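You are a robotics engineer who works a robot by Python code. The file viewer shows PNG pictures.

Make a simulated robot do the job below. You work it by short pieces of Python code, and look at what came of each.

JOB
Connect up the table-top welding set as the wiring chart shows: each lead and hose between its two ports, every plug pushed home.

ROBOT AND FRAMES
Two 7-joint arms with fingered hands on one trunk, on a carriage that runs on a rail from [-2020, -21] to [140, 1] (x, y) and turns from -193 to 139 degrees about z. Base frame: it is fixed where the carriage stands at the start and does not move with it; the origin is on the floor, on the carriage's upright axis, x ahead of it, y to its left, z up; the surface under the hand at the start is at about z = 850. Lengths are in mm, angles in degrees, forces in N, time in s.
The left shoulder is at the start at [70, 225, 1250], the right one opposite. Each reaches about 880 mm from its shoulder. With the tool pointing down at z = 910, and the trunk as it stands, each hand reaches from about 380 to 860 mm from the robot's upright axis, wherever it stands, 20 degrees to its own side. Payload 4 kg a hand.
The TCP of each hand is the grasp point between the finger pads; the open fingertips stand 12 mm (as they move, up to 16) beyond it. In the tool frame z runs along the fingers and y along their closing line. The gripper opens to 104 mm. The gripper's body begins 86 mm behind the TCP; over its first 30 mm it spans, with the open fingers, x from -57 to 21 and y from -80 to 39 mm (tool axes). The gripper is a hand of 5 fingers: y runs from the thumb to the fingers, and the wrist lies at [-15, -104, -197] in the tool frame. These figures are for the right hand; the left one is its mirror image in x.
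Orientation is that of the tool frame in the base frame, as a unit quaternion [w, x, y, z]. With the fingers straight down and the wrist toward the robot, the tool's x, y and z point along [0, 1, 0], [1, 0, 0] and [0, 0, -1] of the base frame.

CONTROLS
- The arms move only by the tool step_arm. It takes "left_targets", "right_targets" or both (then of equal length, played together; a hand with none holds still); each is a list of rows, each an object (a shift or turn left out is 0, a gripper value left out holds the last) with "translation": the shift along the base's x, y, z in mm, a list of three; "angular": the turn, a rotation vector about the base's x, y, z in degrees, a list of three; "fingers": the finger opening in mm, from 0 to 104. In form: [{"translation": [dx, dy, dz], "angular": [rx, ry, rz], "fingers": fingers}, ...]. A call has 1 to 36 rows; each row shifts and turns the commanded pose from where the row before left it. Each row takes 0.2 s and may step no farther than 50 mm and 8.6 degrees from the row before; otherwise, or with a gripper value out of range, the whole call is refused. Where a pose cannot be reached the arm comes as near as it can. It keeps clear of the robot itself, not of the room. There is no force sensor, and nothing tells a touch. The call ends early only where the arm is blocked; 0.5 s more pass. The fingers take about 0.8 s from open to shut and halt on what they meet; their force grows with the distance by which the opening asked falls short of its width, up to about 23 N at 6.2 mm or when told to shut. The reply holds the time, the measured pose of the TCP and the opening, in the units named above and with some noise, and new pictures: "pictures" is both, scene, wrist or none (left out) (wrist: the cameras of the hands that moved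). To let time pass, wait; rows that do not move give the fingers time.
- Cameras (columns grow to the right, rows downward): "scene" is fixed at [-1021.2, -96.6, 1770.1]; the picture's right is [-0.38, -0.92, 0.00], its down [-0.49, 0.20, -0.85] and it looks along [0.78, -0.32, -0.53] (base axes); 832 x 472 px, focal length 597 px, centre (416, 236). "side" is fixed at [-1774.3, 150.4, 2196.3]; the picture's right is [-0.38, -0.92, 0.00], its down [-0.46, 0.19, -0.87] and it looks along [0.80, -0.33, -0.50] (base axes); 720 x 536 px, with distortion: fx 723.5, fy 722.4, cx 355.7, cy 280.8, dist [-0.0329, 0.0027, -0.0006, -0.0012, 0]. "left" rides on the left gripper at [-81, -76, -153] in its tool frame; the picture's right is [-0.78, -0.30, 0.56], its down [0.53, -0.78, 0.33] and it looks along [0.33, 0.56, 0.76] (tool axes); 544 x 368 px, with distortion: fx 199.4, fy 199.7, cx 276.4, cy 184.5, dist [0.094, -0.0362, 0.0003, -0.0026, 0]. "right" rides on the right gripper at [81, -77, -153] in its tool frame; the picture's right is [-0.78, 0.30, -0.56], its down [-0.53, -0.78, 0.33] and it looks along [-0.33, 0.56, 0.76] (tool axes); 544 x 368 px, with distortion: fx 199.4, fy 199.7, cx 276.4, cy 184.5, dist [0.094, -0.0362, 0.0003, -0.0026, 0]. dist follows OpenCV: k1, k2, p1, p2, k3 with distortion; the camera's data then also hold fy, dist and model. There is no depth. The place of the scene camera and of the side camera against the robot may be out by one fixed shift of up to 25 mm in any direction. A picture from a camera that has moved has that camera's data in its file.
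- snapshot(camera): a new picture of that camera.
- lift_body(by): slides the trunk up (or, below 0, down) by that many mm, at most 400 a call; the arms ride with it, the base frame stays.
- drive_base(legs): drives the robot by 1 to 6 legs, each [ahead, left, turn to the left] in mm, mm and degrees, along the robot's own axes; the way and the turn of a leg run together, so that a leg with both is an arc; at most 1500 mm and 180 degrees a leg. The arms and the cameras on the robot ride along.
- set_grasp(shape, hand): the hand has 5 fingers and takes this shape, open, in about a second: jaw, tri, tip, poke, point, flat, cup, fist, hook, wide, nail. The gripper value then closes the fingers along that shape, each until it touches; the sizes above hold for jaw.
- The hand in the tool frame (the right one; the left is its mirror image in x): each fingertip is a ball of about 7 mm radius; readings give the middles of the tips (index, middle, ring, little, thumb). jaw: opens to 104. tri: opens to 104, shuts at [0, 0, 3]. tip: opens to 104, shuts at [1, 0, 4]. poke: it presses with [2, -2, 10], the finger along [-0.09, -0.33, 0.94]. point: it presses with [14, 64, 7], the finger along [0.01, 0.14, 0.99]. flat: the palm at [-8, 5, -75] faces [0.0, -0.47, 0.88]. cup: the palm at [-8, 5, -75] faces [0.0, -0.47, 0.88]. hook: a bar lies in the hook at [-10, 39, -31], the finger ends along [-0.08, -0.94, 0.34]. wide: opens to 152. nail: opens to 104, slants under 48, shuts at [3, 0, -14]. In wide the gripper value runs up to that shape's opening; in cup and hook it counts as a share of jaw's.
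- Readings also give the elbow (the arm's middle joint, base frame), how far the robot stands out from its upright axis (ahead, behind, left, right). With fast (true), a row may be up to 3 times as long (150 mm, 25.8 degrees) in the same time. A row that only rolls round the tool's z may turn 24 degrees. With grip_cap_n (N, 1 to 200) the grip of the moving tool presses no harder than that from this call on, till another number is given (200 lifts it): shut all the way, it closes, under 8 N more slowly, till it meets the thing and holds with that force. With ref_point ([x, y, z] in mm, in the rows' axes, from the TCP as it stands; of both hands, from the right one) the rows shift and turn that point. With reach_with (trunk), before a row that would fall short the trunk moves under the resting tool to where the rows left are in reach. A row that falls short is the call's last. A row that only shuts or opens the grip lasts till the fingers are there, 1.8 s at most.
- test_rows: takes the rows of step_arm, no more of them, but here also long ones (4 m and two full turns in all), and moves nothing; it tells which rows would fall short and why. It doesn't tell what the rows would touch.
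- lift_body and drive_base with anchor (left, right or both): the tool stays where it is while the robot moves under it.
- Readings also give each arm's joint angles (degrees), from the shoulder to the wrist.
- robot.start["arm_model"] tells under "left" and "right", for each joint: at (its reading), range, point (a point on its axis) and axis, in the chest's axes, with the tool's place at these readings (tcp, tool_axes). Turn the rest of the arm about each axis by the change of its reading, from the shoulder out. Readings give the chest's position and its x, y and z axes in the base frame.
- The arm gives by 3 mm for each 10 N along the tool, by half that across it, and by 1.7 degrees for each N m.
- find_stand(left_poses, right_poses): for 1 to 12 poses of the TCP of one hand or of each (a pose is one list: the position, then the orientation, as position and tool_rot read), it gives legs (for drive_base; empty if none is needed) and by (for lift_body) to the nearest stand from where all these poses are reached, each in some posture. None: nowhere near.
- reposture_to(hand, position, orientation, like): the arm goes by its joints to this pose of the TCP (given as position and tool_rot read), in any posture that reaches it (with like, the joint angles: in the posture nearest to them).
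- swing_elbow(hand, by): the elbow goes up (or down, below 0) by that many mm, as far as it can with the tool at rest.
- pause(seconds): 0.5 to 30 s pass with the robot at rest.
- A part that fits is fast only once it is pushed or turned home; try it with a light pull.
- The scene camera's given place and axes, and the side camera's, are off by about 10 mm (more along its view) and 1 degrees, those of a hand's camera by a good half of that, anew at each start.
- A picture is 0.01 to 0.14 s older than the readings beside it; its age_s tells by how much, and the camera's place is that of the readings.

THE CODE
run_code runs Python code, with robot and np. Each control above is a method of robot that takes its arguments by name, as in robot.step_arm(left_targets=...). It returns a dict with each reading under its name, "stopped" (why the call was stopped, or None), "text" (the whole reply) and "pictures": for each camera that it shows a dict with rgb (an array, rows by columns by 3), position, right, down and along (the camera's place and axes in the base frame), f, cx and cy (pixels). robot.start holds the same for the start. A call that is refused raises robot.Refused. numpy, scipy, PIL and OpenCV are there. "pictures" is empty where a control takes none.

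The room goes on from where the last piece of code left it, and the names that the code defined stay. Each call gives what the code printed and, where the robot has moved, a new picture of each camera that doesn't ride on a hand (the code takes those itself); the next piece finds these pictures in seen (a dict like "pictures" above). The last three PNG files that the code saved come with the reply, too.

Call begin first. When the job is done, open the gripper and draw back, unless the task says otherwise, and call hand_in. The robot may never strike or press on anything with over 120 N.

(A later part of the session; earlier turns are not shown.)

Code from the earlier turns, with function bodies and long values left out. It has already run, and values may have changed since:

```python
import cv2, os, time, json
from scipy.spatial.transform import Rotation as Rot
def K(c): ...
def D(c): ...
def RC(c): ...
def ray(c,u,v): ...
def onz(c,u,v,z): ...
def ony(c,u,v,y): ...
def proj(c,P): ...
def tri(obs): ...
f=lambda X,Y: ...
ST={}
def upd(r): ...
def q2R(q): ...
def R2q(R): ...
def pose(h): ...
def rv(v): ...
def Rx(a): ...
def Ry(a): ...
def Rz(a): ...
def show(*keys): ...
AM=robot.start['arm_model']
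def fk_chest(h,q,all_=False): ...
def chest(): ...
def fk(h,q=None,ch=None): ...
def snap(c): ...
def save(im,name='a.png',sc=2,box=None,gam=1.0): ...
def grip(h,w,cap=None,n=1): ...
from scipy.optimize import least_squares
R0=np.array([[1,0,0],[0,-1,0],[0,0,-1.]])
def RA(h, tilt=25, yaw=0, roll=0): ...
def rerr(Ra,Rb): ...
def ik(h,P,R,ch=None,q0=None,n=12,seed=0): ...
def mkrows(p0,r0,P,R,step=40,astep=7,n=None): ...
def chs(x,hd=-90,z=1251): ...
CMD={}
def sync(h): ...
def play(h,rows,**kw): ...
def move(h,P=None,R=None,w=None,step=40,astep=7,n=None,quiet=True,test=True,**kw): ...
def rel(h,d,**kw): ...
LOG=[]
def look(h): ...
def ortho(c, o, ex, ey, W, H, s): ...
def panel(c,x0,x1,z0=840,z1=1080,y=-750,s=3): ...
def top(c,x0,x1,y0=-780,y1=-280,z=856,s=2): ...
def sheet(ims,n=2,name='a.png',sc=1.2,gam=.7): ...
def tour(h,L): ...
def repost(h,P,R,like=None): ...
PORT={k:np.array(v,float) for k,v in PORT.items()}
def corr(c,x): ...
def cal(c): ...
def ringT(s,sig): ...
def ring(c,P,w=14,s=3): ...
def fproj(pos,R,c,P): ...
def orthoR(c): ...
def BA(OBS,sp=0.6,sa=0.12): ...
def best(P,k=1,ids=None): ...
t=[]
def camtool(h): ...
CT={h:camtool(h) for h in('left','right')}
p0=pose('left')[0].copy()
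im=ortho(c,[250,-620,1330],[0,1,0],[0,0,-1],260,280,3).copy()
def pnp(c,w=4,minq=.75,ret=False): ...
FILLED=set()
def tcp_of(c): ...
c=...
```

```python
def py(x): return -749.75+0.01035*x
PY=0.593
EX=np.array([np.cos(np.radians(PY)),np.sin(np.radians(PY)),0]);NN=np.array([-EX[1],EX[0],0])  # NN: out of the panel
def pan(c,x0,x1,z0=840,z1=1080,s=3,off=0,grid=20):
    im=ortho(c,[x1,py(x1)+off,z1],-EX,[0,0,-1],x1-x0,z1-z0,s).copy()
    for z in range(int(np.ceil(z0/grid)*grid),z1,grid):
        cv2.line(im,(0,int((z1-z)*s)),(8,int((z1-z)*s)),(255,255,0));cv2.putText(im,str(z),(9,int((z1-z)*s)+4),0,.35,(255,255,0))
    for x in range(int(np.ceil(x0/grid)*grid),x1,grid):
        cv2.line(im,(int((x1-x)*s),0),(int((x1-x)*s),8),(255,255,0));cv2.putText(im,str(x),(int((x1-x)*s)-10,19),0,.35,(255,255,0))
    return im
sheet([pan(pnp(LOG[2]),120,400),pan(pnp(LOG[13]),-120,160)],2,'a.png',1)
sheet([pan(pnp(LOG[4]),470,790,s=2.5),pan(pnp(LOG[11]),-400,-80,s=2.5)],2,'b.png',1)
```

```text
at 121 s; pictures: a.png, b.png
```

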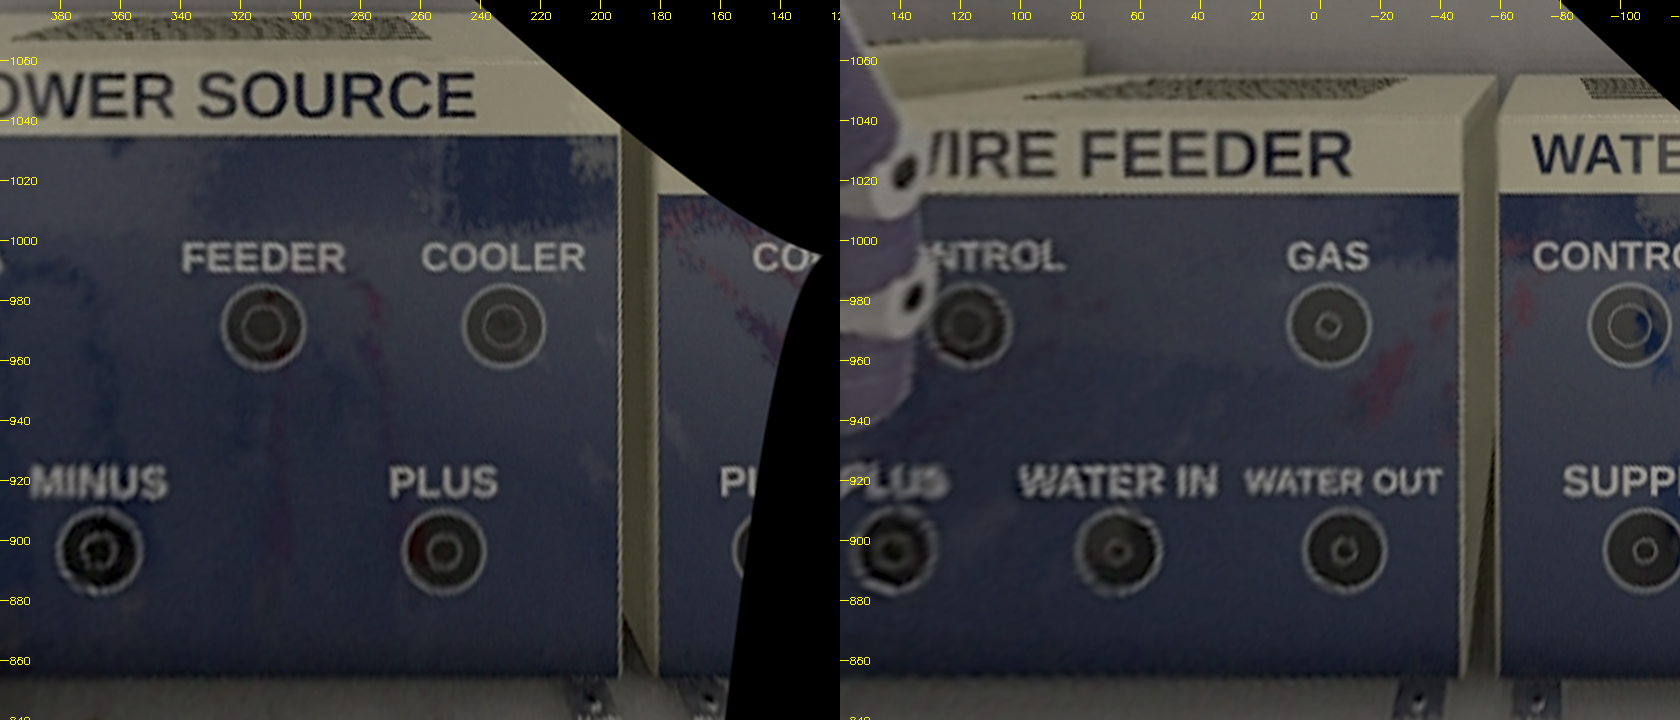

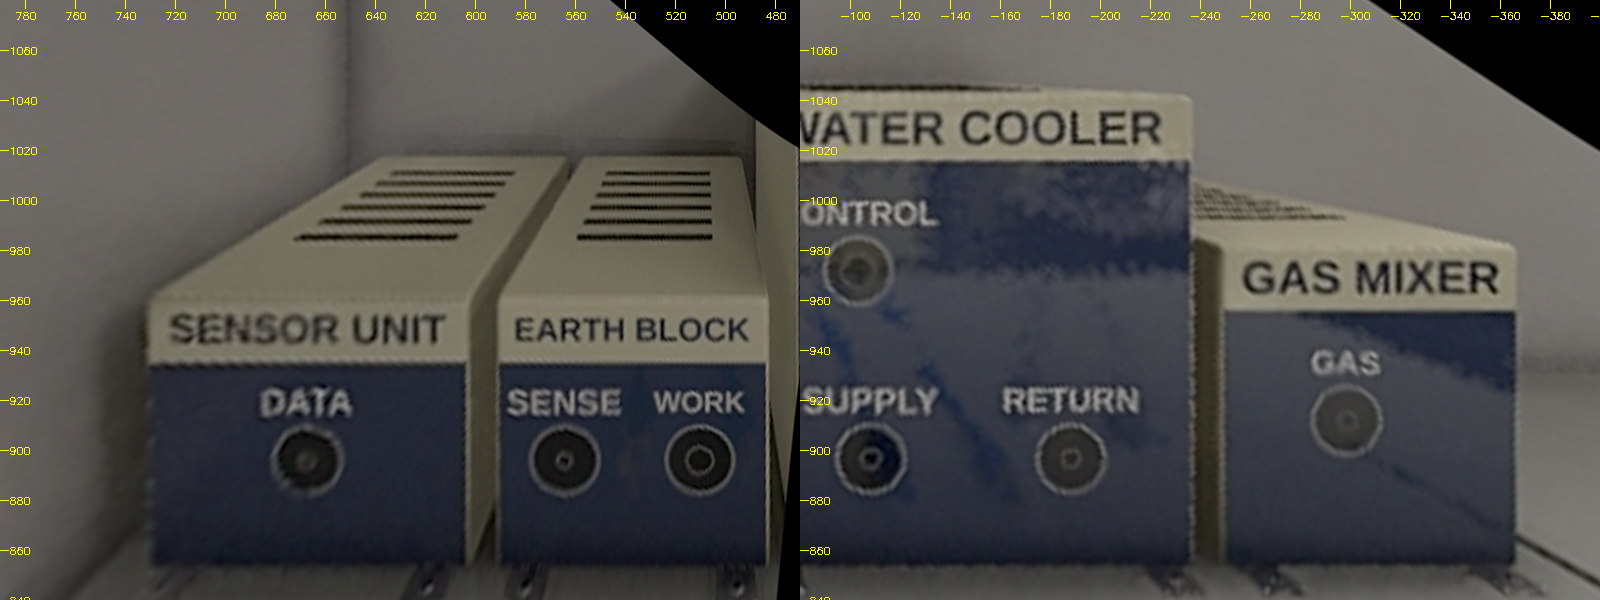

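```python
from scipy.ndimage import map_coordinates, gaussian_filter1d
# shape: r, L, rp, Lp, r1, r2, Ls ; pose: F (front face middle), yaw, pitch (0,0 = pin toward -y)
SH={'s':np.array([7,32,2.6,11,4.8,3.5,10.]),'p':np.array([12,42,4.5,14,6.5,5.5,10.]),'g':np.array([10.5,38,6,11,5,3.8,10.])}
def dirv(yaw,pit):
    a,b=np.radians([yaw,pit]);return np.array([np.sin(a)*np.cos(b),-np.cos(a)*np.cos(b),np.sin(b)])
def angs(d): return np.degrees(np.arctan2(d[0],-d[1])),np.degrees(np.arcsin(d[2]/np.linalg.norm(d)))
def prof(sh):
    r,L,rp,Lp,r1,r2,Ls=sh;f=1.0;ft=min(rp*.75,3.0);o=[]
    for a in np.linspace(5,90,9):
        a=np.radians(a);o.append((Lp-ft+ft*np.sin(a),rp-ft+ft*np.cos(a),np.sin(a),np.cos(a),1))
    for u in np.linspace(.1,1,7): o.append((u*(Lp-ft),rp,0,1,1))
    for u in np.linspace(0,1,14): o.append((-f-u*(L-2*f),r,0,1,0))
    for u in np.linspace(.15,1,5):
        n=np.array([-(r1-r2),Ls]);n/=np.linalg.norm(n);o.append((-L-u*Ls,r1+(r2-r1)*u,n[0],n[1],2))
    return np.array(o)
def contour(sh,x,O):
    # contour generator in model coordinates: rows (kind,index,theta,ns,nr)
    d=dirv(*x[3:5]);F=x[:3];Os=(O-F)@d;rad=O-F-Os*d;Or=np.linalg.norm(rad);e1=rad/Or;e2=np.cross(d,e1)
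    p=prof(sh);out=[]
    ct=(p[:,2]*(p[:,0]-Os)+p[:,3]*p[:,1])/np.maximum(p[:,3]*Or,1e-6)
    for i in range(len(p)):
        if abs(ct[i])<=1:
            for sg in(1,-1): out.append((i,np.arccos(ct[i])*sg,p[i,2],p[i,3],p[i,4]))
    r,L,rp,Lp=sh[:4]
    for kind,s0,sgn,rr,N in((-1,-.3,1,r-.3,28),(-2,-L+.3,-1,r-.3,28),(-3,Lp-.2,1,rp-min(rp*.75,3.0)*.7,12)):
        for th in np.linspace(-np.pi,np.pi,N,endpoint=False):
            n=np.array([Or*np.cos(th)-rr,s0-Os]);n/=np.linalg.norm(n)
            if n[1]<0:n=-n
            if n[0]*sgn>0.15 and (kind!=-3 or n[1]<.45): out.append((kind,th,n[0],n[1],1 if kind==-3 else 0))
    return np.array(out),e1,e2
def cpts(sh,x,ct,e1):
    d=dirv(*x[3:5]);e1=e1-(e1@d)*d;e1=e1/np.linalg.norm(e1);e2=np.cross(d,e1);p=prof(sh)
    p=np.vstack([p[:,:2],[[sh[3]-.2,sh[2]-min(sh[2]*.75,3.0)*.7],[-sh[1]+.3,sh[0]-.3],[-.3,sh[0]-.3]]])
    q=p[ct[:,0].astype(int)];e=np.outer(np.cos(ct[:,1]),e1)+np.outer(np.sin(ct[:,1]),e2)
    return x[:3]+np.outer(q[:,0],d)+q[:,1:2]*e,np.outer(ct[:,2],d)+ct[:,3:4]*e
def visible(sh,x,X,O,occ=()):
    d=dirv(*x[3:5]);v=O-X;v/=np.linalg.norm(v,axis=1)[:,None]
    Q=X[:,None,:]+v[:,None,:]*np.arange(1,70,1.)[None,:,None]
    s=(Q-x[:3])@d;rho=np.linalg.norm(Q-x[:3]-s[...,None]*d,axis=2);r,L,rp,Lp,r1,r2,Ls=sh
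    hid=((s<-.6)&(s>-L+.6)&(rho<r-.6))|((s>0)&(s<Lp-2)&(rho<rp-.6))|((s<-L)&(s>-L-Ls-8)&(rho<r2-.5))
    ok=~hid.any(1)
    for C,rr in occ:
        t=((C-X)*v).sum(1);dd=np.linalg.norm(X+v*np.maximum(t,0)[:,None]-C,axis=1);ok&=dd>rr
    return ok
def fingers_occ(h,T=None):
    p,R=T or pose(h);tp=np.array(ST[h+'_fingertips']);o=[]
    for i in([0,4] if ST[h+'_shape'] in('tip','nail') else [0,1,4]):
        u=np.array([0,-.6,-.8]) if i==4 else np.array([0,.6,-.8])
        for t in(0,6,12,18,25,32): o.append((p+R@(tp[i]+u*t),8.3+t*.1))
    return o
def edges(c,X,N,w):
    im=c.get('fim')
    if im is None: im=c['fim']=np.sqrt(c['rgb'].astype(np.float32)/255+.01)
    px=np.linalg.norm(X.mean(0)-c['position'])/c['f']
    t=np.arange(-w-1.5,w+1.51,.25)*px
    uv=fproj(c['position'],RC(c),c,(X[:,None]+N[:,None]*t[None,:,None]).reshape(-1,3))
    S=np.stack([map_coordinates(im[...,k],[uv[:,1]+PXO,uv[:,0]+PXO],order=1,mode='nearest') for k in range(3)],-1).reshape(len(X),len(t),3)
    G=gaussian_filter1d(S,2,axis=1,order=1)*4;m=G.mean(2,keepdims=True);g=np.sqrt(m[...,0]**2+4*((G-m)**2).sum(2))
    gw=g*np.exp(-(t/px/(w*.9))**2/2);gw[:,:4]=0;gw[:,-4:]=0
    pk=np.zeros_like(g,bool);pk[:,1:-1]=(g[:,1:-1]>=g[:,:-2])&(g[:,1:-1]>=g[:,2:]);gw=gw*pk
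    k=np.clip(gw.argmax(1),1,len(t)-2);i=np.arange(len(X));a,b,cc=g[i,k-1],g[i,k],g[i,k+1]
    off=np.clip((a-cc)/(2*(a-2*b+cc)-1e-9),-1,1)
    u=uv.reshape(len(X),len(t),2)[:,len(t)//2];H,W=im.shape[:2];ins=(u[:,0]>3)&(u[:,0]<W-4)&(u[:,1]>3)&(u[:,1]<H-4)
    return t[k]+off*.25*px,np.where(gw.max(1)>0,b,0)*ins,px
PXO=0.0
def fitplug(cs,sh,x,occ=(),free=(),ws=(3,2.5,2,1.5,1.2,1.2),prior=(10,10,10,15,15),x0=None):
    x=np.array(x,float);sh=np.array(sh,float);x0=x.copy() if x0 is None else np.array(x0,float);sh0=sh.copy();free=list(free)
    for w in ws:
        dat=[];sc=[]
        for c in cs:
            ct,e1,_=contour(sh,x,c['position']);X,N=cpts(sh,x,ct,e1);ok=visible(sh,x,X,c['position'],occ)
            if ok.sum()<3: sc.append(0);continue
            ct,X,N=ct[ok],X[ok],N[ok];t,g,px=edges(c,X,N,w)
            wt=np.clip(g/.04,0,1)*np.where(ct[:,4]==2,.6,1)/px;dat.append((ct,e1,X+N*t[:,None],N,wt));sc.append(float(np.mean(np.clip(g/.04,0,1)*np.exp(-(t/px)**2/.5))))
        def res(v):
            s2=sh.copy();s2[free]=v[5:]
            return np.concatenate([((cpts(s2,v[:5],ct,e1)[0]-Y)*N).sum(1)*wt/.35 for ct,e1,Y,N,wt in dat]+[(v[:5]-x0)/np.array(prior),(v[5:]-sh0[free])/3])
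        o=least_squares(res,np.r_[x,sh[free]],loss='cauchy',max_nfev=8);x=o.x[:5];sh[free]=o.x[5:]
    return x,sh,np.array(sc)
def overlay(c,sh,x,occ=(),size=300,mm=90,marks=(),gam=.7,draw=True,ctr=None):
    # upright virtual view centred on the plug
    C=x[:3]-dirv(*x[3:5])*sh[1]*.35 if ctr is None else np.array(ctr,float);v=C-c['position'];v/=np.linalg.norm(v)
    up=np.array([0,0,1.]) if abs(v[2])<.7 else np.array([0,-1.,0]);ex=np.cross(v,up);ex/=np.linalg.norm(ex);ey=np.cross(v,ex);s=size/mm
    o=C-ex*mm/2-ey*mm/2;im=ortho(c,o,ex,ey,mm+1e-6,mm+1e-6,s);im=(255*(im/255.)**gam).astype(np.uint8)
    def pp(X):
        X=np.atleast_2d(X);r=X-c['position'];Q=c['position']+r*(((C-c['position'])@v)/(r@v))[:,None];return np.c_[(Q-o)@ex,(Q-o)@ey]*s
    if draw:
        ct,e1,_=contour(sh,x,c['position']);X,N=cpts(sh,x,ct,e1);ok=visible(sh,x,X,c['position'],occ)
        for u in pp(X[ok]) if ok.any() else []: cv2.circle(im,(int(round(u[0])),int(round(u[1]))),1,(255,0,255),-1)
    for M in marks:
        u=pp(M)[0];cv2.drawMarker(im,(int(round(u[0])),int(round(u[1]))),(0,255,255),cv2.MARKER_CROSS,7)
    return im
CC={}
def pc(i):
    if i not in CC: CC[i]=pnp(LOG[i])
    return CC[i]
np.set_printoptions(precision=2)
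t=[]
for nm,k,x,ids in[('blue1','s',[-132,-702,858.5,4,0],[11,12,15,17,18]),('blue2','s',[-186,-708,858.5,5,0],[11,12,15,17,18]),('or1','p',[24,-594,863.5,7,0],[0,13,19,21]),('grey4','g',[-280,-654,862,27,0],[12,14,15])]:
    cs=[pc(i) for i in ids];t0=time.time()
    x,sh,scs=fitplug(cs,SH[k],x,ws=(4,3,2));x,sh,scs=fitplug(cs,sh,x,free=range(7),ws=(2,2,1.5,1.2,1.2));print(nm,x,sh,scs,time.time()-t0)
    t+=[overlay(c,sh,x) for c in cs]
sheet(t,5,'a.png',1,gam=1)
```

```text
blue1 [-134.43 -696.42  859.26    6.48    0.33] [ 7.11 29.74  2.62 13.68  5.85  3.3   9.95] [0.93 0.92 0.93 0.93 0.86] 0.5416717529296875
blue2 [-186.12 -702.13  859.35    6.38    0.18] [ 7.07 29.63  2.56 13.87  5.73  3.27  9.94] [0.9  0.92 0.94 0.91 0.87] 0.4438142776489258
or1 [  21.53 -588.8   862.63   10.65   -0.34] [10.52 39.49  4.17 16.7   5.66  4.42  9.88] [0.79 0.49 0.77 0.91] 0.36789941787719727
grey4 [-277.62 -649.53  860.15   29.79    5.28] [11.74 34.24  4.53 11.12 10.51  2.89  8.74] [0.55 0.6  0.61] 0.3893885612487793
at 121 s; pictures: a.png
```

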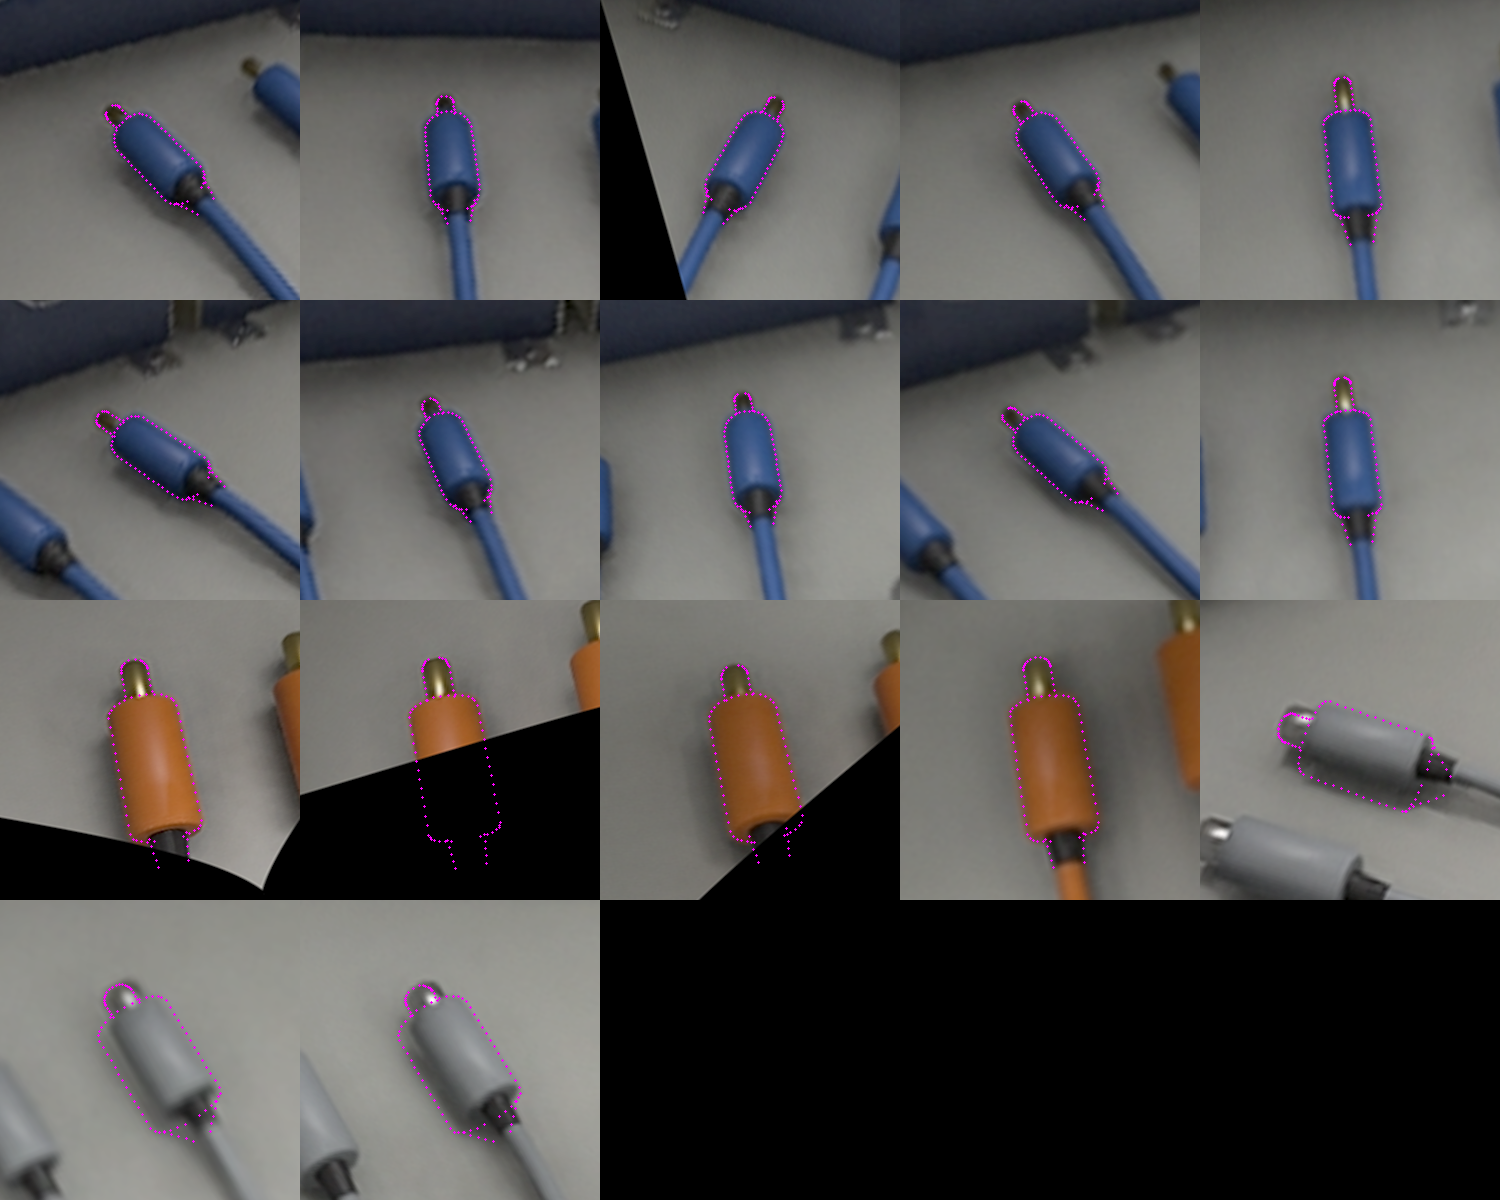

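```python
ZT=852.2
SH={'s':np.array([7.05,29.8,2.6,13.8,5.2,3.3,10.]),'p':np.array([10.5,39.6,4.2,16.7,6,4.6,10.]),'g':np.array([9.8,36,6,12,5,3.6,10.])}
def gscore(cs,sh,X0,occ=()):
    # quick edge score for many candidate poses X0 (n,5), contour taken from the first
    tot=np.zeros(len(X0));xm=X0.mean(0)
    D_=np.array([dirv(*x[3:5]) for x in X0])
    for c in cs:
        im=c.get('gim')
        if im is None:
            f=cv2.GaussianBlur(np.sqrt(c['rgb'].astype(np.float32)/255+.01),(0,0),.8);m=f.mean(2,keepdims=True);im=c['gim']=np.concatenate([m,2*(f-m)],2)
        ct,e1,_=contour(sh,xm,c['position']);X,N=cpts(sh,xm,ct,e1);ok=visible(sh,xm,X,c['position'],occ)
        if ok.sum()<3: continue
        X,N=X[ok],N[ok];dm=dirv(*xm[3:5]);ax=np.cross(dm,D_);Rm=Rot.from_rotvec(ax*(np.arcsin(np.clip(np.linalg.norm(ax,axis=1),0,1))/np.maximum(np.linalg.norm(ax,axis=1),1e-9))[:,None]).as_matrix()
        px=np.linalg.norm(xm[:3]-c['position'])/c['f'];v=[]
        for sg in(-1,1):
            Y=np.einsum('nij,mj->nmi',Rm,X-xm[:3]+sg*N*px*.8)+X0[:,None,:3]
            uv=fproj(c['position'],RC(c),c,Y.reshape(-1,3)).reshape(len(X0),-1,2).astype(np.float32)
            v.append(cv2.remap(im,uv[...,0],uv[...,1],cv2.INTER_LINEAR,borderMode=cv2.BORDER_REPLICATE))
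        g=np.linalg.norm(v[0]-v[1],axis=2);tot+=(g/(g+.05)).mean(1)
    return tot/len(cs)
def search(cs,sh,x,rng,occ=(),n=6000,keep=5,**kw):
    rs=np.random.RandomState(1);x=np.array(x,float);rng=np.array(rng,float);X0=x+rs.uniform(-1,1,(n,5))*rng;s_=gscore(cs,sh,X0,occ);out=[];cand=[]
    for i in np.argsort(-s_)[:200]:
        if all(np.abs((X0[i]-y)/[2,2,2,5,5]).max()>1 for y in cand): cand.append(X0[i])
        if len(cand)>=keep:break
    for y in cand:
        Y=y+rs.uniform(-1,1,(500,5))*np.minimum(rng,[2,2,2,4,4]);y=Y[gscore(cs,sh,Y,occ).argmax()]
        o=fitplug(cs,sh,y,occ,ws=(2,1.5,1.2),x0=x,prior=np.maximum(rng,.2),**kw);out.append(o)
    return max(out,key=lambda o:o[2].mean())
t=[];TAB={}
for nm,k,x,ids in[('grey4','g',[-278,-650,0,28,0],[12,14,15]),('grey3','g',[-232,-624,0,28,0],[12,14,15]),('red1','s',[308,-712,0,-8,0],[2,8,20]),('white1','s',[162,-697,0,0,0],[1,19,20]),('green1','s',[540,-688,0,0,0],[3,4,6]),('yel2','s',[582,-578,0,-20,0],[3,4,5]),('black2','p',[370,-708,0,-15,0],[2,3,7])]:
    x[2]=ZT+SH[k][0];cs=[pc(i) for i in ids]
    x,sh,scs=search(cs,SH[k],x,[14,14,.5,18,1]);x,sh,scs=fitplug(cs,sh,x,free=range(7),ws=(1.5,1.5,1.2,1.2));print(nm,x,sh,scs);TAB[nm]=x
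    t+=[overlay(c,sh,x,size=240,mm=80) for c in cs]
sheet(t,6,'a.png',1,gam=1)
```

```text
grey4 [-279.3  -648.67  861.01   23.86   -2.72] [10.42 37.16  6.08 12.43  8.7   1.37  8.62] [0.55 0.65 0.6 ]
grey3 [-233.29 -625.    860.93   21.09  -11.05] [ 9.4  41.08  6.21 10.58  4.39  3.16  9.97] [0.65 0.67 0.55]
red1 [ 310.04 -710.58  858.74    0.91    0.35] [ 7.19 29.63  2.84 13.54  5.37  3.4  10.02] [0.89 0.88 0.93]
white1 [ 162.81 -694.71  859.16    0.25   -0.63] [ 6.77 25.95  1.85 11.92  4.06  3.4  10.  ] [0.87 0.77 0.8 ]
green1 [ 540.41 -688.49  858.33   -3.02    1.12] [ 7.08 29.49  2.54 13.86  4.93  3.34 10.01] [0.93 0.92 0.96]
yel2 [ 580.15 -573.45  857.14  -30.41   -0.93] [ 6.64 28.88  1.72 12.31  3.96  2.46  9.88] [0.89 0.92 0.89]
black2 [ 365.33 -705.64  861.89  -18.16    0.32] [10.53 40.15  4.03 16.15  6.06  4.42  9.97] [0.94 0.82 0.9 ]
at 121 s; pictures: a.png
```

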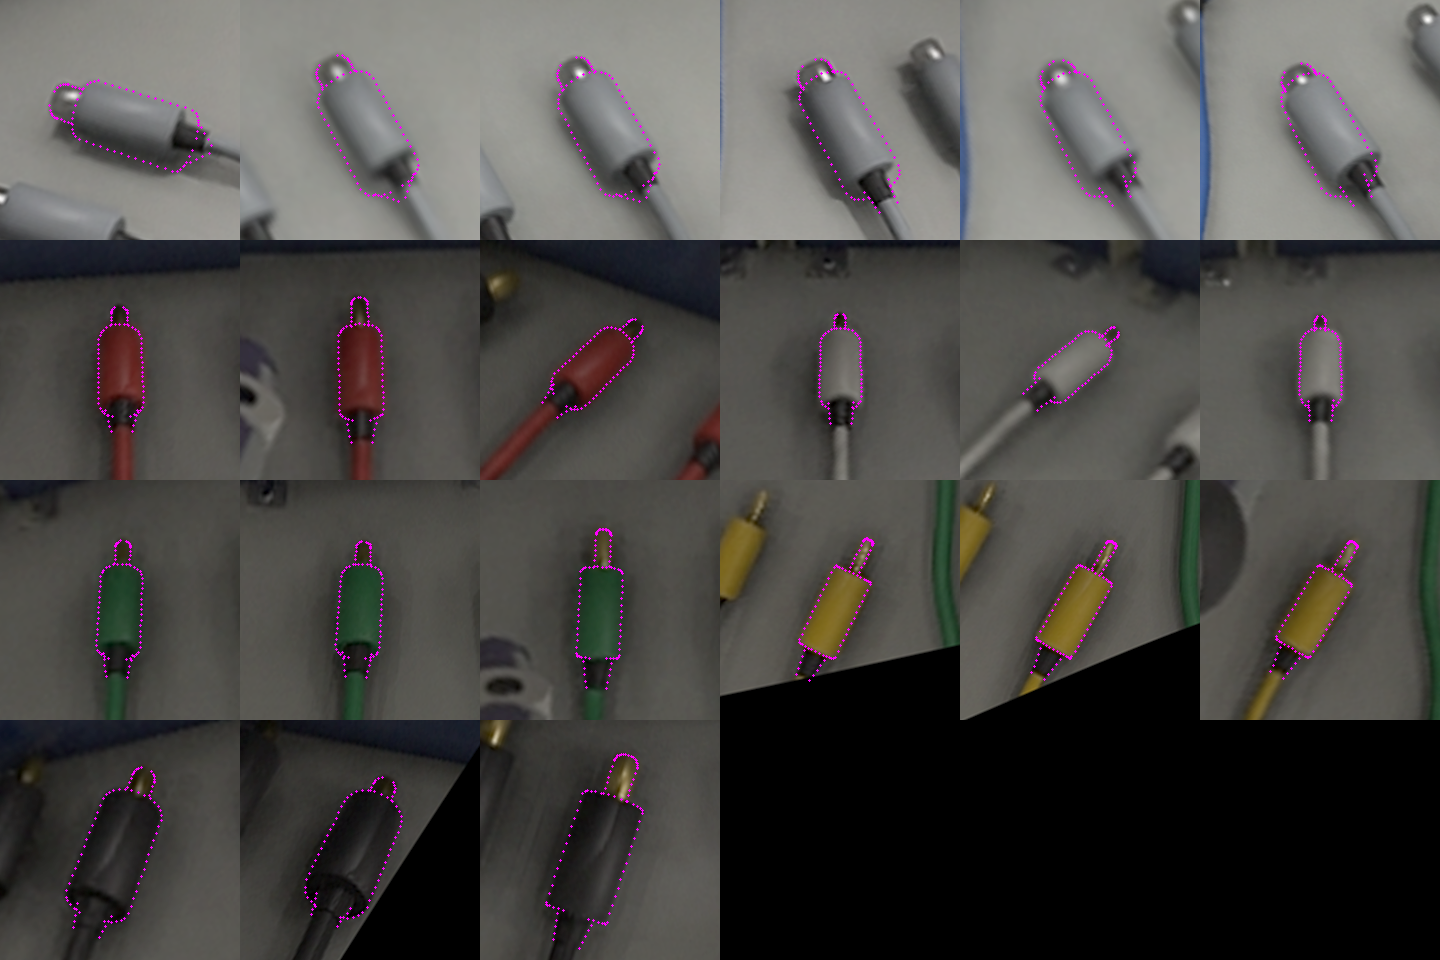

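```python
np.set_printoptions(precision=1)
SH.update({'w':np.array([6.7,26,1.9,12,4.1,3.2,10.]),'y':np.array([6.6,28.6,1.8,12.3,4,2.5,10.]),'g':np.array([9.6,34.5,5.8,12,4.6,3.3,10.])})
HS=np.array([[0,0,-5,22],[-15,30,-55,42],[-17,0,-90,44],[-15,-40,-120,42],[0,-28,-25,16],[5,-42,-60,22],[-15,-75,-160,38],[-15,-104,-197,48],[88,-85,-170,24],[50,-82,-165,10]],float)
def hsph(h,P,R):
    S=HS.copy()
    if h=='left':S[:,0]*=-1
    return np.c_[S[:,:3]@R.T+P,S[:,3]]
def asph(pts): return np.array([np.r_[pts[5]+(pts[3]-pts[5])*u,48+10*u] for u in np.linspace(.2,1,5)]+[np.r_[pts[3]+(pts[1]-pts[3])*u,55] for u in(.25,.5,.75)])
def gap(A,B): return (np.linalg.norm(A[:,None,:3]-B[None,:,:3],axis=2)-A[:,None,3]-B[None,:,3]).min()
def ikb(h,P,R,ch,q0=None):
    q0=np.array([60,35,-60,70,20,-80,120.]) if q0 is None else q0
    o=ik(h,np.array(P,float),R,ch,q0=q0,n=1);return o[0] if o else None
for hd in(-90,-110,-130):
  for z in(1200,1300):
    print(hd,z,[ (X,(lambda o:o and (o[0],int(o[2][2])))(ikb('right',[X,y,zz],RA('right',12),chs(140,hd,z)))) for X,y,zz in[(-300,-730,912),(-186,-690,860),(-108,-730,896),(-8,-730,896),(67,-730,896),(0,-570,862)]])
for X in(67,-108): 
  for dx in(300,400,500):
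    print(X,dx,ikb('left',[X,-730,896],RA('left',12),chs(X-dx,-90,1250)),ikb('left',[X,-570,860],RA('left',12),chs(X-dx,-90,1250)))
```

```text
-90 1200 [(-300, (29, 1127)), (-186, (22, 1106)), (-108, (21, 1135)), (-8, (19, 1132)), (67, (4, 1141)), (0, (6, 1163))]
-90 1300 [(-300, (30, 1175)), (-186, (28, 1108)), (-108, (29, 1167)), (-8, None), (67, None), (0, (4, 1085))]
-110 1200 [(-300, None), (-186, (5, 1122)), (-108, None), (-8, None), (67, None), (0, (12, 1121))]
-110 1300 [(-300, None), (-186, None), (-108, None), (-8, None), (67, None), (0, (10, 1111))]
-130 1200 [(-300, None), (-186, None), (-108, None), (-8, None), (67, None), (0, None)]
-130 1300 [(-300, None), (-186, None), (-108, None), (-8, None), (67, None), (0, None)]
67 300 (25, array([ 68.3,  17.6, -72. ,  44. ,  29.7, -89.9, 121.1]), array([  77. , -378.7, 1134. ])) (13, array([  61.9,   40.6,  -84.5,   91.8,   37.5, -101.8,  146.6]), array([ 198.2, -310. , 1124. ]))
67 400 (30, array([ 64.5,  24.3, -59.3,  42.2,  21.6, -84.6, 110.5]), array([  16.3, -360.4, 1122.6])) (19, array([ 52.8,  50.6, -71.3,  90.7,  31.6, -95.6, 134. ]), array([ 142.7, -257.5, 1115.8]))
67 500 (27, array([ 64.6,  25.6, -45.4,  29. ,  13.1, -73.8,  97.6]), array([ -74.1, -358.7, 1128.6])) (28, array([ 43.7,  56.5, -57.1,  84.3,  28.7, -86.8, 121.1]), array([  66.2, -217.3, 1111.8]))
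-108 300 (25, array([ 68.3,  17.6, -72. ,  44. ,  29.7, -89.9, 121.1]), array([ -98. , -378.7, 1134. ])) (13, array([  61.9,   40.6,  -84.5,   91.8,   37.5, -101.8,  146.6]), array([  23.2, -310. , 1124. ]))
-108 400 (30, array([ 64.5,  24.3, -59.3,  42.2,  21.6, -84.6, 110.5]), array([-158.7, -360.4, 1122.6])) (19, array([ 52.8,  50.6, -71.3,  90.7,  31.6, -95.6, 134. ]), array([ -32.3, -257.5, 1115.8]))
-108 500 (27, array([ 64.6,  25.6, -45.4,  29. ,  13.1, -73.8,  97.6]), array([-249.1, -358.7, 1128.6])) (28, array([ 43.7,  56.5, -57.1,  84.3,  28.7, -86.8, 121.1]), array([-108.8, -217.3, 1111.8]))
at 121 s; pictures: none, as the robot has not moved
```

```python
from scipy.optimize import minimize
RC0=dict(LOG[14]);
def camof(h,P,R):
    p,r=CT[h];return P+R@p,R@r
X=0;T=np.array([X,-735,896.]);ch=chs(X-450,-90,1251)
ql=ikb('left',T+[0,15,0],RA('left',12),ch)[1];Sl=np.vstack([hsph('left',T+[0,15,0],RA('left',12)),hsph('left',T+[0,60,0],RA('left',12)),asph(fk('left',ql,ch)[2])])
rg=np.array(AM['right']['range']);mid=rg.mean(1);half=(rg[:,1]-rg[:,0])/2
def obcost(q,det=False):
    P,R,pts=fk('right',q,ch);S=np.vstack([hsph('right',P,R),asph(pts)]);cp,cr=camof('right',P,R)
    d=cp-T;dist=np.linalg.norm(d);az=np.degrees(np.arctan2(-d[0],d[1]));el=np.degrees(np.arcsin(d[2]/dist))
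    v=(T-cp)@cr;uv=np.array([276+199*v[0]/max(v[2],20),184+199*v[1]/max(v[2],20)])
    h=lambda x:max(0,x)
    pen=h(925-(S[:,2]-S[:,3]).min())+h(-690-(S[:,1]-S[:,3]).min())+h(35-gap(S,Sl))+h(uv[0]-200)+h(70-uv[0])+h(70-uv[1])+h(uv[1]-300)+3*h(52-az)+3*h(az-66)+3*h(el-20)+np.maximum(0,np.abs(q-mid)-half+22).sum()+h(1000-pts[3][2])*.3
    if det: return dict(P=P-T,dist=round(dist),az=round(az),el=round(el),uv=uv,pen=round(pen,1),q=q,elbow=pts[3],R=R)
    return dist*.15+pen
rs=np.random.RandomState(0);res=[];t0=time.time()
for i in range(14):
    q=np.array([60,15,-80,80,0,-40,80.])+rs.randn(7)*[15,10,25,15,50,30,50]
    o=minimize(obcost,q,method='SLSQP',options=dict(maxiter=70,eps=1e-3));res.append((o.fun,o.x))
    if time.time()-t0>50:break
res.sort(key=lambda a:a[0])
for f_,q in res[:6]:
    d=obcost(q,True);R=d.pop('R');print(round(f_),d,np.round(R.T,2).tolist())
```

```text
60 {'P': array([-217.6,   63.7,   95.8]), 'dist': 400, 'az': 53, 'el': 15, 'uv': array([200. , 162.8]), 'pen': np.float64(0.0), 'q': array([ 60.9,   0.1, -76.7,  61.2,  36.6,  -5. ,  -8.8]), 'elbow': array([-656. , -369.3, 1089.6])} [[0.41, 0.76, -0.51], [0.8, -0.04, 0.6], [0.43, -0.65, -0.62]]
61 {'P': array([-260.9,   62.6,  205.9]), 'dist': 408, 'az': 57, 'el': 16, 'uv': array([78.5, 70. ]), 'pen': np.float64(0.0), 'q': array([ 74.7,   7.6, -98. ,  78.5, -55.9, -35.6,  69.8]), 'elbow': array([-700.6, -396.8, 1158.8])} [[0.44, 0.21, -0.87], [0.86, 0.18, 0.48], [0.26, -0.96, -0.1]]
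63 {'P': array([-298.2,   63.1,   89.4]), 'dist': 419, 'az': 52, 'el': 12, 'uv': array([102.8, 138. ]), 'pen': np.float64(0.0), 'q': array([ 50.7,   8.8, -76.9,  74.6, -60.9, -30.2,  99.7]), 'elbow': array([-708. , -335. , 1039.7])} [[0.81, 0.54, -0.21], [0.43, -0.32, 0.84], [0.39, -0.78, -0.5]]
65 {'P': array([-276.8,   98.3,  155.2]), 'dist': 430, 'az': 52, 'el': 10, 'uv': array([165.2,  70. ]), 'pen': np.float64(0.0), 'q': array([ 66. ,   8.6, -93.9,  86.7, -40.7, -42.9,  38.6]), 'elbow': array([-705.8, -379.2, 1111.6])} [[0.32, 0.16, -0.93], [0.94, 0.04, 0.33], [0.09, -0.99, -0.13]]
66 {'P': array([-200. ,  223.1,  177.5]), 'dist': 442, 'az': 54, 'el': 9, 'uv': array([119.9,  91. ]), 'pen': np.float64(0.0), 'q': array([ 52.6,   8.5, -84.8,  92.2, -69.2, -14. ,  -3.7]), 'elbow': array([-705.7, -340.5, 1046.4])} [[-0.09, -0.58, -0.81], [0.84, 0.39, -0.37], [0.53, -0.72, 0.45]]
67 {'P': array([-227. ,   64.5,  120.7]), 'dist': 378, 'az': 51, 'el': 10, 'uv': array([102.7, 211.6]), 'pen': np.float64(10.0), 'q': array([ 41.1,  -7.3, -52.6,  54.3,  19.7,  24.3, -11.3]), 'elbow': array([-616.1, -299.6, 1006.4])} [[0.71, 0.63, -0.32], [0.4, 0.02, 0.92], [0.58, -0.78, -0.24]]
at 121 s; pictures: none, as the robot has not moved
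```

```python
def obc(x,det=False,azmin=42):
    P=x[:3]+T;R=rv(x[3:]);S=hsph('right',P,R);cp,cr=camof('right',P,R)
    d=cp-T;dist=np.linalg.norm(d);az=np.degrees(np.arctan2(-d[0],d[1]));el=np.degrees(np.arcsin(d[2]/dist))
    v=(T-cp)@cr;uv=np.array([276+199*v[0]/max(v[2],20),184+199*v[1]/max(v[2],20)])
    h=lambda x:max(0,x)
    pen=h(925-(S[:,2]-S[:,3]).min())+h(-685-(S[:,1]-S[:,3]).min())+h(30-gap(S,Sl))+min(h(uv[0]-200)+h(uv[1]-310),h(uv[1]-100)+h(uv[0]-470))+h(60-uv[0])+h(55-uv[1])+3*h(azmin-az)+3*h(az-66)+3*h(el-22)+h(-v[2])
    if det: return dict(P=x[:3],rv=x[3:],dist=round(dist),az=round(az),el=round(el),uv=uv,pen=round(pen,1))
    return dist*.15+pen
res=[];t0=time.time()
while time.time()-t0<25:
    R=Rot.random(random_state=rs).as_matrix();dv=np.array([-.75,.6,.28]);cp=T+dv*250;P=cp-R@CT['right'][0]
    if (R@CT['right'][1])[:,2]@dv>-.5: continue
    if (R@[0,.6,.8])[1]>.3: continue
    o=minimize(obc,np.r_[P-T,rerr(R,np.eye(3))],method='SLSQP',options=dict(maxiter=60,eps=1e-3));res.append((o.fun,o.x))
res.sort(key=lambda a:a[0]);n=0;t0=time.time()
for f_,x in res:
    o=ik('right',x[:3]+T,rv(x[3:]),ch,n=4)
    if o:
        print(round(f_),obc(x,True),np.round(rv(x[3:]).T,1).tolist(),o[0],round(gap(asph(fk('right',o[0][1],ch)[2]),Sl)));n+=1
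    if n>7 or time.time()-t0>30:break
```

```text
43 {'P': array([-46.1, 186.9,  88.5]), 'rv': array([-11.6,  84.9, -56.9]), 'dist': 284, 'az': 56, 'el': 11, 'uv': array([ 60. , 190.8]), 'pen': np.float64(0.0)} [[-0.2, -0.7, -0.7], [0.4, 0.6, -0.7], [0.9, -0.4, 0.2]] (0, array([ 64. , -23. , -90. ,  35.2, -32.2,  28.6, -38.7]), array([-523.8, -344.3, 1117.2])) 131
43 {'P': array([-44.7, 187.2,  89.1]), 'rv': array([-10.7,  84.3, -57.8]), 'dist': 285, 'az': 55, 'el': 11, 'uv': array([ 60.9, 188.7]), 'pen': 0} [[-0.2, -0.7, -0.7], [0.4, 0.6, -0.7], [0.9, -0.5, 0.2]] (0, array([ 63.6, -23. , -90. ,  35.6, -31.2,  27.2, -39.9]), array([-523.8, -343.3, 1115.2])) 130
43 {'P': array([-45.6, 187.2,  88.6]), 'rv': array([-10.3,  85.1, -56.7]), 'dist': 285, 'az': 55, 'el': 11, 'uv': array([ 60.1, 193.8]), 'pen': 0} [[-0.2, -0.6, -0.7], [0.4, 0.6, -0.7], [0.9, -0.5, 0.2]] (0, array([ 63.8, -23. , -90. ,  35.3, -31.5,  28.1, -38.3]), array([-523.8, -343.9, 1116.5])) 130
43 {'P': array([-44. , 188. ,  88.3]), 'rv': array([-10.2,  84.9, -57.4]), 'dist': 285, 'az': 55, 'el': 11, 'uv': array([ 60. , 192.6]), 'pen': 0} [[-0.2, -0.6, -0.7], [0.4, 0.6, -0.7], [0.9, -0.5, 0.2]] (0, array([ 63.6, -23. , -90. ,  35.9, -32. ,  26.9, -38.3]), array([-523.8, -343.3, 1115.3])) 129
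43 {'P': array([-56.2, 185.8,  90. ]), 'rv': array([-13.4,  82.9, -55.8]), 'dist': 286, 'az': 58, 'el': 11, 'uv': array([ 60.1, 185.1]), 'pen': 0} [[-0.2, -0.7, -0.7], [0.4, 0.6, -0.7], [0.9, -0.4, 0.2]] (1, array([ 62. , -22.4, -83.9,  33.7, -37.9,  33.9, -40.8]), array([-526.9, -341.8, 1108.9])) 141
43 {'P': array([-55.8, 186.5,  94.3]), 'rv': array([-14.9,  79.5, -58.6]), 'dist': 284, 'az': 58, 'el': 11, 'uv': array([ 60. , 165.7]), 'pen': np.float64(0.4)} [[-0.1, -0.7, -0.7], [0.4, 0.6, -0.7], [0.9, -0.4, 0.2]] (1, array([ 61.2, -21.8, -83.9,  35. , -35.4,  32.1, -46.9]), array([-530.2, -341.2, 1104.4])) 143
43 {'P': array([-68.6, 182.4,  86.9]), 'rv': array([-22. ,  86.9, -51.4]), 'dist': 288, 'az': 64, 'el': 15, 'uv': array([ 61.5, 192.7]), 'pen': np.float64(0.0)} [[-0.2, -0.7, -0.7], [0.3, 0.6, -0.7], [0.9, -0.3, 0.1]] (0, array([ 67.5, -23. , -90. ,  29.6, -36.4,  42.2, -37.9]), array([-523.8, -352. , 1134.4])) 139
43 {'P': array([-78. , 178.8,  92.8]), 'rv': array([  48.7, -215.2,  143.4]), 'dist': 288, 'az': 65, 'el': 11, 'uv': array([ 63.3, 173.3]), 'pen': np.float64(0.0)} [[-0.1, -0.7, -0.7], [0.4, 0.6, -0.7], [0.9, -0.3, 0.2]] (1, array([ 61.8, -21.8, -78.8,  29. , -38.8,  44.6, -47.9]), array([-530.7, -343.7, 1108.6])) 158
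at 121 s; pictures: none, as the robot has not moved
```

```python
def drive_to(x,hd=-90,**kw):
    x0,y0,h0=ST['robot x, y, heading'];y=1-(140-x)*22/2160
    d=Rz(-h0)@np.array([x-x0,y-y0,0])
    r=upd(robot.drive_base(legs=[[float(d[0]),float(d[1]),0.]]+([[0,0,float(hd-h0)]] if abs(hd-h0)>3 else []),**kw))
    sync('left');sync('right');print('drive',r['stopped'],ST['robot x, y, heading'],pose('left')[0],pose('right')[0])
move('left',[400,-560,1100],RA('left',16))
upd(robot.set_grasp(shape='tri',hand='left'));grip('left',32)
move('right',[0,-540,1130],Rz(35)@Rx(-50)@R0)
drive_to(-570)
show()
print(ST['left_fingertips'])
```

```text
NOT IN REACH right right hand would fall short: row 1, 2, 3, 4 (row 1: joint 3, 7 at its end (1 is at the shoulder); short by 18.0 mm and 4.0 degrees; another posture of the arm reaches the last pose; with reach_with the robot looks for a place from which the rows are in reach)
right fingertips at the last pose, as now bent (base frame): [[15.0, -547.0, 1142.0], [0.0, -557.0, 1142.0], [-48.0, -516.0, 1161.0], [-61.0, -518.0, 1165.0], [-6.0, -533.0, 1116.0]]
drive None [-579.7, -5.4, -91.6] [-183.7 -568.4 1099. ] [-732.6 -525.1 1152.6]
t 128.9
stopped None
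robot x, y, heading [-579.7, -5.4, -91.6]
chest position [-578.9, -5.6, 1246.0]
left_position [-183.7, -568.4, 1099.0]
left_tool_rot [0.096, 0.702, 0.699, -0.099]
left_width 31.0
left_joint angles [112.1, 60.6, -111.2, 106.8, 63.6, -101.9, 138.1]
left_elbow [-73.2, -260.5, 1310.2]
right_position [-732.6, -525.1, 1152.6]
right_tool_rot [0.197, 0.885, 0.411, 0.091]
right_width 17.9
right_joint angles [142.6, 55.1, -146.9, 120.8, -45.0, 7.3, 153.0]
right_elbow [-1081.4, -199.7, 1398.7]
[[-8.4, 22.9, 4.6], [9.6, 23.2, 5.1], [23.9, -7.0, -54.9], [35.9, -7.6, -62.0], [0.6, -24.6, 3.0]]
at 129 s; pictures: scene, side
```

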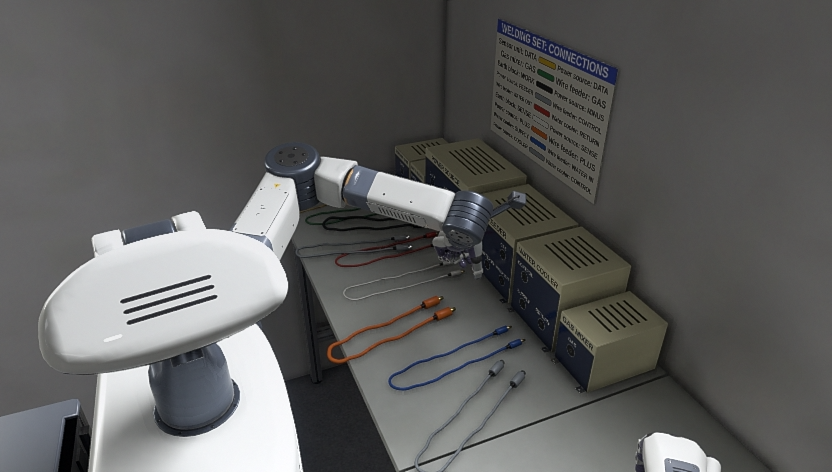

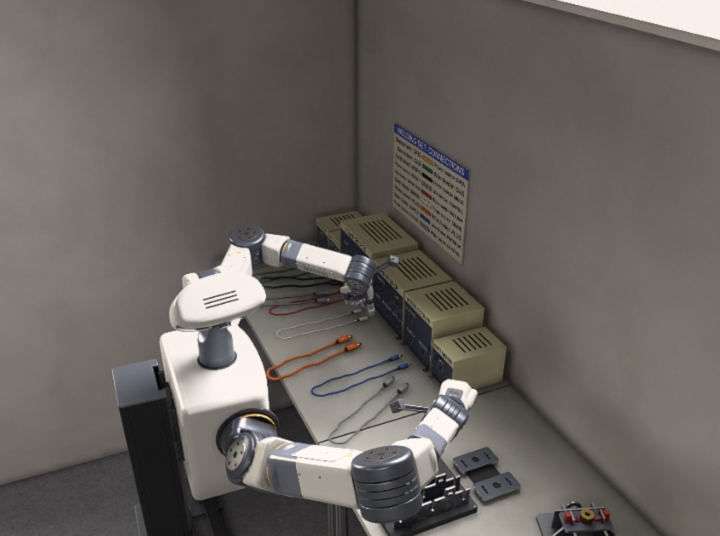

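```python
def elbow(h,by):
    r=upd(robot.swing_elbow(hand=h,by=float(by)));print('elbow',h,r['stopped'],ST[h+'_elbow'],ST[h+'_joint angles'],pose(h)[0]-CMD[h][0])
elbow('right',-200)
def obsv(T,d=(-180,90,80),yaw=35,tilt=50,**kw): return move('right',np.array(T)+d,Rz(yaw)@Rx(-tilt)@R0,**kw)
obsv([-200,-700,930],quiet=False);print(ST['right_joint angles'])
def gpose(x,sh,tilt=16,back=None,dz=0,roll=0):
    back=sh[1]-12 if back is None else back
    R=RA('left',tilt,x[3],roll);G=x[:3]-dirv(x[3],x[4])*back
    zb=max(ZT+7.1+9.3*np.sin(np.radians(tilt))+(0 if ST['left_shape']=='tri' else -9.3*np.sin(np.radians(tilt))),G[2])
    G[2]=zb+dz
    return G-R@np.array([0,0,3.8]),R
xb=np.array([-186.1,-702.1,859.3,6.4,0]);sh=SH['s']
P,R=gpose(xb,sh);print(P)
move('left',P+[0,25,110],R);move('left',P+[0,0,40],R,quiet=False);print(ST['left_joint angles'])
def both(x,sh,rng=None,occ=None,ctr=None,marks=(),name='a.png',draw=True,size=400,mm=100):
    cs=[pnp(look('left')),pnp(look('right'))];occ=fingers_occ('left',tcp_of(cs[0])) if occ is None else occ
    if rng is None: x,_,scs=fitplug(cs,sh,x,occ)
    else: x,_,scs=search(cs,sh,x,rng,occ)
    if name: sheet([overlay(c,sh,x,occ,size,mm,marks,ctr=ctr,draw=draw) for c in cs],2,name,1,gam=1)
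    return x,cs,scs
x,cs,scs=both(xb,sh);print(x,scs,tcp_of(cs[0])[0]-CMD['left'][0])
sheet(cs,2,'b.png',1.3)
```

```text
elbow right None [-1095.3, -199.5, 1370.5] [137.2, 59.0, -139.3, 120.8, -65.5, 11.6, 171.0] [ 0.3 -0.2 -0.1]
NOT IN REACH right right hand would fall short: row 1 (row 1: joint 3, 7 at its end (1 is at the shoulder); short by 11.0 mm and 1.0 degrees; another posture of the arm reaches the last pose; with reach_with the robot looks for a place from which the rows are in reach)
right fingertips at the last pose, as now bent (base frame): [[-362.0, -617.0, 1020.0], [-377.0, -627.0, 1020.0], [-425.0, -587.0, 1040.0], [-438.0, -589.0, 1044.0], [-383.0, -603.0, 994.0]]
[137.2, 59.0, -139.3, 120.8, -65.5, 11.6, 171.0]
[-188.2 -683.4  865.5]
left at [-185.8 -659.5  977.6] err [ 2.4 -1.1  2.1] [-0.1  0.2 -0. ] elbow [-138.0, -344.0, 1265.2]
left at [-183.5 -684.7  905.4] err [ 4.7 -1.3 -0.1] [-0.1  0.2 -0. ] elbow [-168.0, -367.1, 1224.5]
[86.8, 37.8, -113.9, 67.3, 59.5, -80.6, 143.3]
[-188.8 -701.2  862.5    6.9   -0.8] [0.9 0.8] [ 1.6 -0.1 -0.7]
at 132 s; pictures: scene, side, a.png, b.png
```

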